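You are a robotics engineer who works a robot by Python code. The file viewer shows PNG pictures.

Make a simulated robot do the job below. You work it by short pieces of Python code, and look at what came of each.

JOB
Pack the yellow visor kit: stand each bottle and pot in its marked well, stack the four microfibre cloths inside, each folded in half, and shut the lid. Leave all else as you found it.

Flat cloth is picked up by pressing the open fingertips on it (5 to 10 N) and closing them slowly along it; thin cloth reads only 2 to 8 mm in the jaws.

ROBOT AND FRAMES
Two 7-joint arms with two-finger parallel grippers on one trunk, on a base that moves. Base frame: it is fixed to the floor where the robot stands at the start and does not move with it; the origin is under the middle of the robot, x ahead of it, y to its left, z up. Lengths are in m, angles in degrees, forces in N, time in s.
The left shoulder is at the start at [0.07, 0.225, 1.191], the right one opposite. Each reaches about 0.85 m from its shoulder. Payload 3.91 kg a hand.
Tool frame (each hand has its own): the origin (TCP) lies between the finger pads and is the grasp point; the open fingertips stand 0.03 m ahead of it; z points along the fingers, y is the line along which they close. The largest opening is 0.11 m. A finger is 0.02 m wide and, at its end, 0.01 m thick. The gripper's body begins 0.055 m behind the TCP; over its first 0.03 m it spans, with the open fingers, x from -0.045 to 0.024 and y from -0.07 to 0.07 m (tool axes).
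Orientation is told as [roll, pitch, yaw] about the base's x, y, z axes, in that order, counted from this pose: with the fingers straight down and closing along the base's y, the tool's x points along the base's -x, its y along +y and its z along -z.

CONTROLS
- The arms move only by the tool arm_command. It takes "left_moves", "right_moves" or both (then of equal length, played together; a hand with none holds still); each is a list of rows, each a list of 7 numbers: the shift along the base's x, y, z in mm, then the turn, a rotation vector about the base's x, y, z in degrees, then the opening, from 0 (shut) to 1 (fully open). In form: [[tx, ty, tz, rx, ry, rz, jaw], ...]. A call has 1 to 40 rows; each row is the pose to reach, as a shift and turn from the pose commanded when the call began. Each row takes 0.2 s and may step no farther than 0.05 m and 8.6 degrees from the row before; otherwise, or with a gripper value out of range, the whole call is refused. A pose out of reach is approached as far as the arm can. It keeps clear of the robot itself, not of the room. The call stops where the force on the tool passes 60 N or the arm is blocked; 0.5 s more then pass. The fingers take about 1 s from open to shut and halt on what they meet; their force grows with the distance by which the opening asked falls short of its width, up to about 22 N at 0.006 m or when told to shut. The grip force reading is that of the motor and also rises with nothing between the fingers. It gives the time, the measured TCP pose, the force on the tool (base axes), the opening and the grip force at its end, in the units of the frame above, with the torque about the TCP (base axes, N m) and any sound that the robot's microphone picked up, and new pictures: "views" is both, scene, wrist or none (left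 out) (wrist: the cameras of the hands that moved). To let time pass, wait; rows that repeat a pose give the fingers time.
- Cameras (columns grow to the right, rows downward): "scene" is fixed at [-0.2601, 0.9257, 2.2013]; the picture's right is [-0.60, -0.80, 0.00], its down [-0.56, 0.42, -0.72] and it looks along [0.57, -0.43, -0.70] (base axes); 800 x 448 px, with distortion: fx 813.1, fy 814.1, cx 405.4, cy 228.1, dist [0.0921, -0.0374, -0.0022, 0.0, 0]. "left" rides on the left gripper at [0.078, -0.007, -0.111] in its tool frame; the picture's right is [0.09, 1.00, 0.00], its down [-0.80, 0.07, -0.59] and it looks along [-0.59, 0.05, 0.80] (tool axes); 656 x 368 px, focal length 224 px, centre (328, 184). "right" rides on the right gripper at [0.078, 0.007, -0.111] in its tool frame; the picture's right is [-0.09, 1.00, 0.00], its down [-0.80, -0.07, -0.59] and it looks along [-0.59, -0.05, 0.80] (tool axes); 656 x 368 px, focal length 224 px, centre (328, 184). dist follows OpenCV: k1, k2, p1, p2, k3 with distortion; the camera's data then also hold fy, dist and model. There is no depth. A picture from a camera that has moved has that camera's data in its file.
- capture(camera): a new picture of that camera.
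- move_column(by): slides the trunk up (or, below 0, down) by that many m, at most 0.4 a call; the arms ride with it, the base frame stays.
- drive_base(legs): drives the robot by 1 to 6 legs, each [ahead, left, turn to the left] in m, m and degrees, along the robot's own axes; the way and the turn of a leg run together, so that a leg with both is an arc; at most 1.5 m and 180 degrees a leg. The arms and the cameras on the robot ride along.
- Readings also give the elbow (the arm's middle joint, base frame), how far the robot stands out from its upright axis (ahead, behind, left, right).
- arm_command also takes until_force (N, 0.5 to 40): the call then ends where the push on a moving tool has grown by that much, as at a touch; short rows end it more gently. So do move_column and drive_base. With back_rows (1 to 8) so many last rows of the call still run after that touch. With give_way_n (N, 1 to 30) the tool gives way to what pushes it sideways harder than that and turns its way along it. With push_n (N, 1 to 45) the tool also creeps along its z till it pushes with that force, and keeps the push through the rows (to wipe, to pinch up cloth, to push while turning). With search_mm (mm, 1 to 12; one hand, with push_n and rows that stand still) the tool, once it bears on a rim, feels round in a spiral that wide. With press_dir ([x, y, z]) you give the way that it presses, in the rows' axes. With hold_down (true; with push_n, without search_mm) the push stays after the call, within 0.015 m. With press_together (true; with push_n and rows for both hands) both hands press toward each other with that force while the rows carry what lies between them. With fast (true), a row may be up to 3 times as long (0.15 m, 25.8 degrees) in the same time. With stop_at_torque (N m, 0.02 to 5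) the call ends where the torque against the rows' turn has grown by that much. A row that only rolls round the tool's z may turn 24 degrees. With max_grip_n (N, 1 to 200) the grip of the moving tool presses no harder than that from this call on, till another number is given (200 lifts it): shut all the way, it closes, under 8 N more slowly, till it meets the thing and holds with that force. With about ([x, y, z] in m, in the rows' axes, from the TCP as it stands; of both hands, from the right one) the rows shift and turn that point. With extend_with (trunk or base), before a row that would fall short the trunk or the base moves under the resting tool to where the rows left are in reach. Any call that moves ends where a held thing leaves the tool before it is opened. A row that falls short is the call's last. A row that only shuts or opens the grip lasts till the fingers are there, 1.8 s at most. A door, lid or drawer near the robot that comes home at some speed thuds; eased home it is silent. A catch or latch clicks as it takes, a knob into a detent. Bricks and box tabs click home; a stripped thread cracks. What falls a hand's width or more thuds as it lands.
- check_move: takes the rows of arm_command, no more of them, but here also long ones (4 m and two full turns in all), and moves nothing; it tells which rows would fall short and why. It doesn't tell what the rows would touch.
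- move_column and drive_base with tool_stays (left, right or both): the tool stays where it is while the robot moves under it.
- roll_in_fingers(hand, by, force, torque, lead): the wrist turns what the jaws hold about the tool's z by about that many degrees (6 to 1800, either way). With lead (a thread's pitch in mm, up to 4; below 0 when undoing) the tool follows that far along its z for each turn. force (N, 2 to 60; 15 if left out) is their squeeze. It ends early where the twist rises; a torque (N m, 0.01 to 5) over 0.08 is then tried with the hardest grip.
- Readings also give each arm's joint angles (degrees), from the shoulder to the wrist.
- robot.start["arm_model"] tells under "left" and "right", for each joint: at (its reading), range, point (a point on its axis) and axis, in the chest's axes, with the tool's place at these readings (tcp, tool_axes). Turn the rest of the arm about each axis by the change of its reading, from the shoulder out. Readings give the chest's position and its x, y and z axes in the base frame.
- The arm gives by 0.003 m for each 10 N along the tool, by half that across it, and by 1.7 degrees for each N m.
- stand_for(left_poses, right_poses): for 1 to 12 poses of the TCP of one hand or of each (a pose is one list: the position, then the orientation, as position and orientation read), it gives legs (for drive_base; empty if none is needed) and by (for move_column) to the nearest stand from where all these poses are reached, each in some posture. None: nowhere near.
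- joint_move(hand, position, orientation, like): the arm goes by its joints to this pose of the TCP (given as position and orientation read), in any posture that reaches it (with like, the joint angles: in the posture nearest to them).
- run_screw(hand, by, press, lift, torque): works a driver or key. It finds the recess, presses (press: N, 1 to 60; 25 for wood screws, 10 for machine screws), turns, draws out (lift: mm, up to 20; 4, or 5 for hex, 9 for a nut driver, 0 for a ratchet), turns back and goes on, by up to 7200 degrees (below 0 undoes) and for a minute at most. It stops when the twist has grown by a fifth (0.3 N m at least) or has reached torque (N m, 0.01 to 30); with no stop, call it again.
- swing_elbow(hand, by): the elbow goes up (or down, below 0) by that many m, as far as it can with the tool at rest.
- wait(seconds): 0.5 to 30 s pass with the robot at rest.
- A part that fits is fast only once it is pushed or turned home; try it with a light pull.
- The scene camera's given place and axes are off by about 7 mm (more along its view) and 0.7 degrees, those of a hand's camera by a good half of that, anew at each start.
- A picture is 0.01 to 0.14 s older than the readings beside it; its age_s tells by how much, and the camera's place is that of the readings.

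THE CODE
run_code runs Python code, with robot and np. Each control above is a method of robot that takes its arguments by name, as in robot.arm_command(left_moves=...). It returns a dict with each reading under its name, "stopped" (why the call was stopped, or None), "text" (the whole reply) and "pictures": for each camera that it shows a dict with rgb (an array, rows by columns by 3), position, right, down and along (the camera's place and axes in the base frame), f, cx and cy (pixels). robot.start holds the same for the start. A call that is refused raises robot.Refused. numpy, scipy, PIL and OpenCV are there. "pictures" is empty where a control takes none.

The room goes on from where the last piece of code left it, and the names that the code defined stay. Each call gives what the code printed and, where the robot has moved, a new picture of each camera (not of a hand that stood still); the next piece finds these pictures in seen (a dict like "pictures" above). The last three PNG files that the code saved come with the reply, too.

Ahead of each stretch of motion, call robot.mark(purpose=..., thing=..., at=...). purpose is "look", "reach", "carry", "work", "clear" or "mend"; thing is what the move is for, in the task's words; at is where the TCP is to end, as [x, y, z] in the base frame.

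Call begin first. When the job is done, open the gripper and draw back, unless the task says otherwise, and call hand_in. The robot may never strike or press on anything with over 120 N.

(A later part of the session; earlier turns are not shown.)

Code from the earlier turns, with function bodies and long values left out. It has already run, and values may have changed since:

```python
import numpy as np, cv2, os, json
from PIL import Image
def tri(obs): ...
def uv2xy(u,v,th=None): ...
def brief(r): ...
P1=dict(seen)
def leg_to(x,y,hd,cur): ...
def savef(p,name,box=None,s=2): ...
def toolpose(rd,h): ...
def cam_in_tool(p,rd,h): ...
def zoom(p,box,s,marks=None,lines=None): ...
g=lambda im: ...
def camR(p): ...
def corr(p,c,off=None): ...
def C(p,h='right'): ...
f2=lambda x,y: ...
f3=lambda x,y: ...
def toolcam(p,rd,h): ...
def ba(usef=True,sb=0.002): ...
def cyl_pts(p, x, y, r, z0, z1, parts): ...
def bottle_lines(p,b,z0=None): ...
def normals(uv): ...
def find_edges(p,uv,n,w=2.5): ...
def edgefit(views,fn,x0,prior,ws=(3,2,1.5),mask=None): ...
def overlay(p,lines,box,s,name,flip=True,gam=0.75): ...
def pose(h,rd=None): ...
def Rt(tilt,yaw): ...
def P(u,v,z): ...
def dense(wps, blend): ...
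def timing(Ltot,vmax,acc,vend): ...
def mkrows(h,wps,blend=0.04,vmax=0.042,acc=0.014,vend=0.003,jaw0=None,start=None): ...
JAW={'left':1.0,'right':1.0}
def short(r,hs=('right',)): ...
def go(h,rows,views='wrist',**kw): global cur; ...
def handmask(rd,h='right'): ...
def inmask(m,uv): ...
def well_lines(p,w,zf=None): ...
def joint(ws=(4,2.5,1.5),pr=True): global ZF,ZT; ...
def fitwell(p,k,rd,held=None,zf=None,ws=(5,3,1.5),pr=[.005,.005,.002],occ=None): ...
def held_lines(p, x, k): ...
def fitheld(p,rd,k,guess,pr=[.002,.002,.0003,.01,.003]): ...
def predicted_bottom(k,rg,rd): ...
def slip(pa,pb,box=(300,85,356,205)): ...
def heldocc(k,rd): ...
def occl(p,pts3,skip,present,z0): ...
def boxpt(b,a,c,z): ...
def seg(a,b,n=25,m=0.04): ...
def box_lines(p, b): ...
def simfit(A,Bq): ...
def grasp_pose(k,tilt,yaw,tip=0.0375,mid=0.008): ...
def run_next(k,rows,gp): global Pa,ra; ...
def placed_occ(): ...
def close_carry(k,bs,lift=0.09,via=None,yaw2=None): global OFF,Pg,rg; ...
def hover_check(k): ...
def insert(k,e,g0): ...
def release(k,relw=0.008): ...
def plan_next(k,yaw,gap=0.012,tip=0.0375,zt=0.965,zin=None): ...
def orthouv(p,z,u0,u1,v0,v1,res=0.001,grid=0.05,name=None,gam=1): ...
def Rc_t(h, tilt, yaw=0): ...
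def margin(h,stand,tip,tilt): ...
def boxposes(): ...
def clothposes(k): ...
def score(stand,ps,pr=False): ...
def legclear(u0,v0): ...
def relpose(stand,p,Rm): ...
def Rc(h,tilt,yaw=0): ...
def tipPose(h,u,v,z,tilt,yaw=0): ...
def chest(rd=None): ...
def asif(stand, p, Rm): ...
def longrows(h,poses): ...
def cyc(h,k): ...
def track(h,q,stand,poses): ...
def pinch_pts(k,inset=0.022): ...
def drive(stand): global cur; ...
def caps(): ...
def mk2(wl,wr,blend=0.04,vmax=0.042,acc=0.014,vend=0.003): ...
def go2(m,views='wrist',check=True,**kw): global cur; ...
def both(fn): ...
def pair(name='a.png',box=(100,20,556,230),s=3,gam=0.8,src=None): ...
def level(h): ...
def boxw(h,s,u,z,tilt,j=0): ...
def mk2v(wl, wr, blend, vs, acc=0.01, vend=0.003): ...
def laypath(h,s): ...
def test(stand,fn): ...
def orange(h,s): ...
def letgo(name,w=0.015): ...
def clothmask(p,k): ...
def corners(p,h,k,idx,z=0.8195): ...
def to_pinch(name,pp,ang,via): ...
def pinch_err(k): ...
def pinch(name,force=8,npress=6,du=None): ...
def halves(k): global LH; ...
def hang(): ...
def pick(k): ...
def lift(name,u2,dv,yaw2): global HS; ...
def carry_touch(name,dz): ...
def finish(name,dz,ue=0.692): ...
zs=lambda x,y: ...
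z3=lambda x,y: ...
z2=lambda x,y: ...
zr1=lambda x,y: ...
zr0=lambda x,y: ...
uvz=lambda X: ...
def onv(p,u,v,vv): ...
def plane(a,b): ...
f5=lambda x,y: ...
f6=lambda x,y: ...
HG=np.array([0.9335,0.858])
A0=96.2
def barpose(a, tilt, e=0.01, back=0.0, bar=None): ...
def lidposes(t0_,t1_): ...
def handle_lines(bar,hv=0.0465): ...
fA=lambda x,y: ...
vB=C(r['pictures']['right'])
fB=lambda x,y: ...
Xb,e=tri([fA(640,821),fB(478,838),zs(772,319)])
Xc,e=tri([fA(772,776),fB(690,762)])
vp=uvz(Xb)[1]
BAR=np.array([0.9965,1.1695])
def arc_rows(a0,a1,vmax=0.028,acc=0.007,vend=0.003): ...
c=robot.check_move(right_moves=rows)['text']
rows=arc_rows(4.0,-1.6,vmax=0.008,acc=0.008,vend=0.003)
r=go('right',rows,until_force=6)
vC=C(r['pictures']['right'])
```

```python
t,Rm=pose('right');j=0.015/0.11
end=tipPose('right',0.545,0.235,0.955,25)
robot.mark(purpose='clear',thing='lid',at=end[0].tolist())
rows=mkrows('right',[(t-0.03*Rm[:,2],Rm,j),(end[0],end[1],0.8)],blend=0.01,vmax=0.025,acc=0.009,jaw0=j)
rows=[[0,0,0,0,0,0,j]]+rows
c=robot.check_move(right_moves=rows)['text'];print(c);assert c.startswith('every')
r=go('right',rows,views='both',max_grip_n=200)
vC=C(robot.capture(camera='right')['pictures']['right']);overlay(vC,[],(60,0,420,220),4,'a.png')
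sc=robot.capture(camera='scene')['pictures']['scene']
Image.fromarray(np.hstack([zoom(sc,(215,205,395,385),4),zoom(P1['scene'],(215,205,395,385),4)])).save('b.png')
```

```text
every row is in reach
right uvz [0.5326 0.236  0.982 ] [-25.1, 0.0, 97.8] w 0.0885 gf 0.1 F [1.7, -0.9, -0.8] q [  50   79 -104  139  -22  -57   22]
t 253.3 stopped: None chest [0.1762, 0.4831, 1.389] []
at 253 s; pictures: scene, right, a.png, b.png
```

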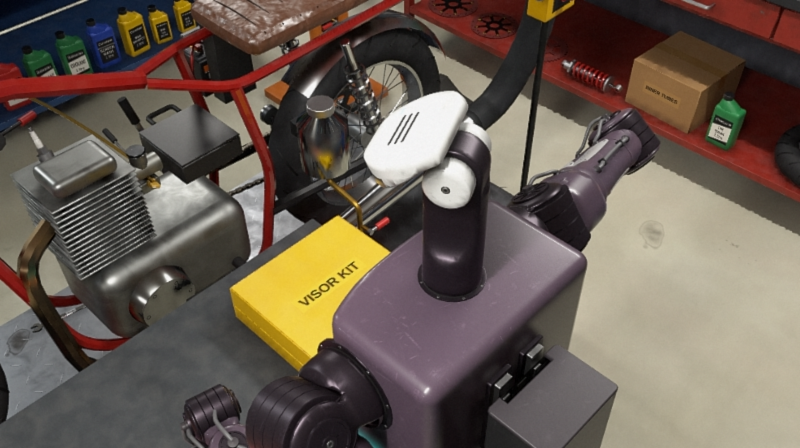

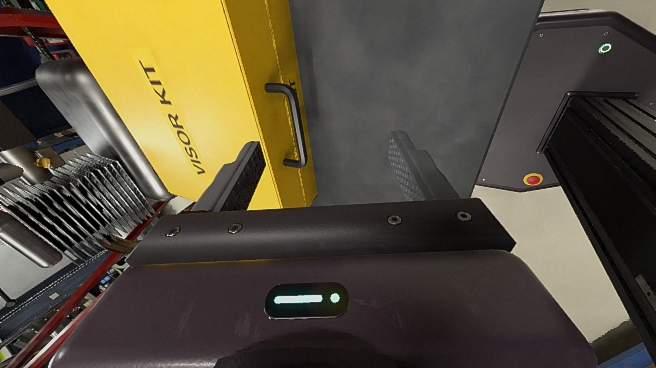

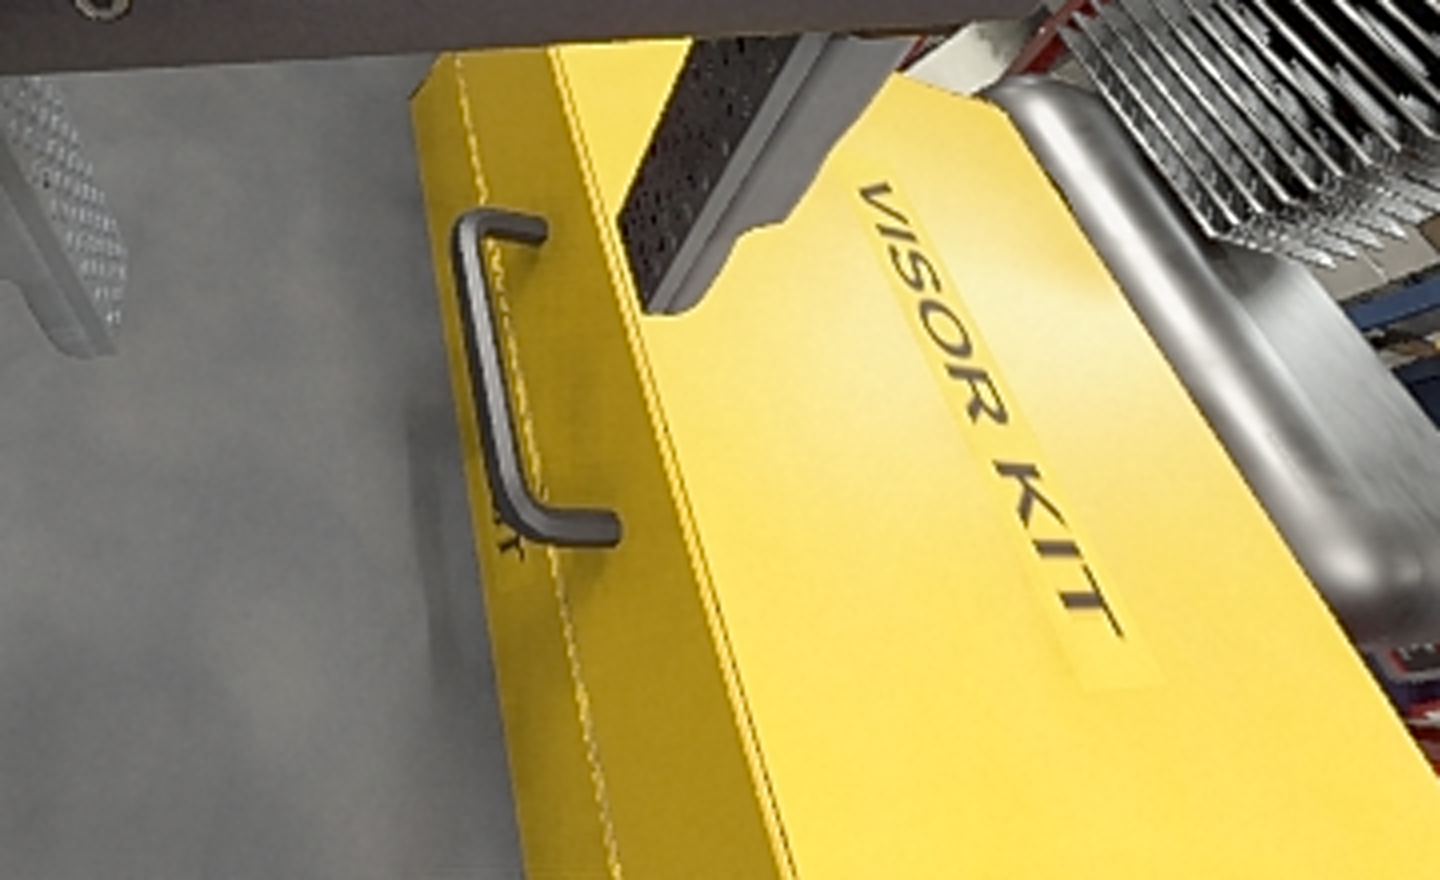

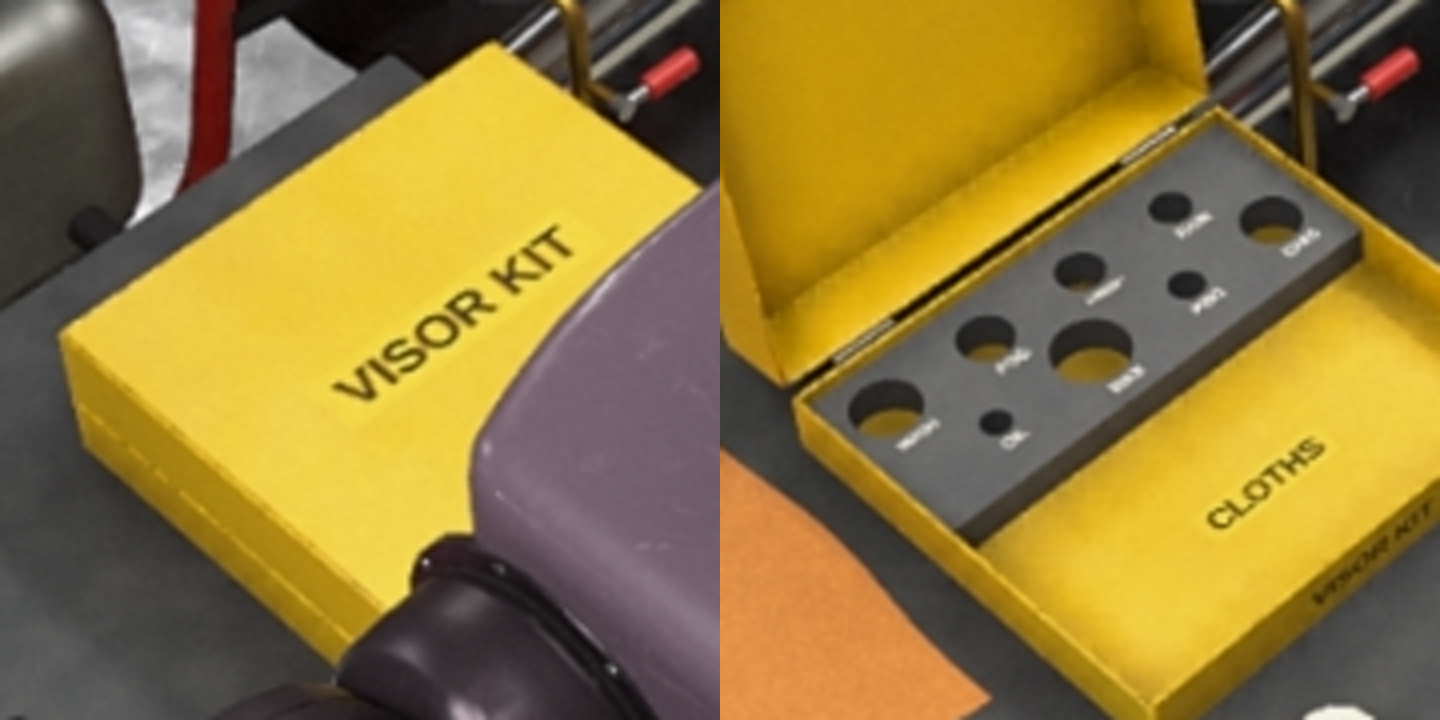

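Request:
hand_in()

```text
Handed in.
```

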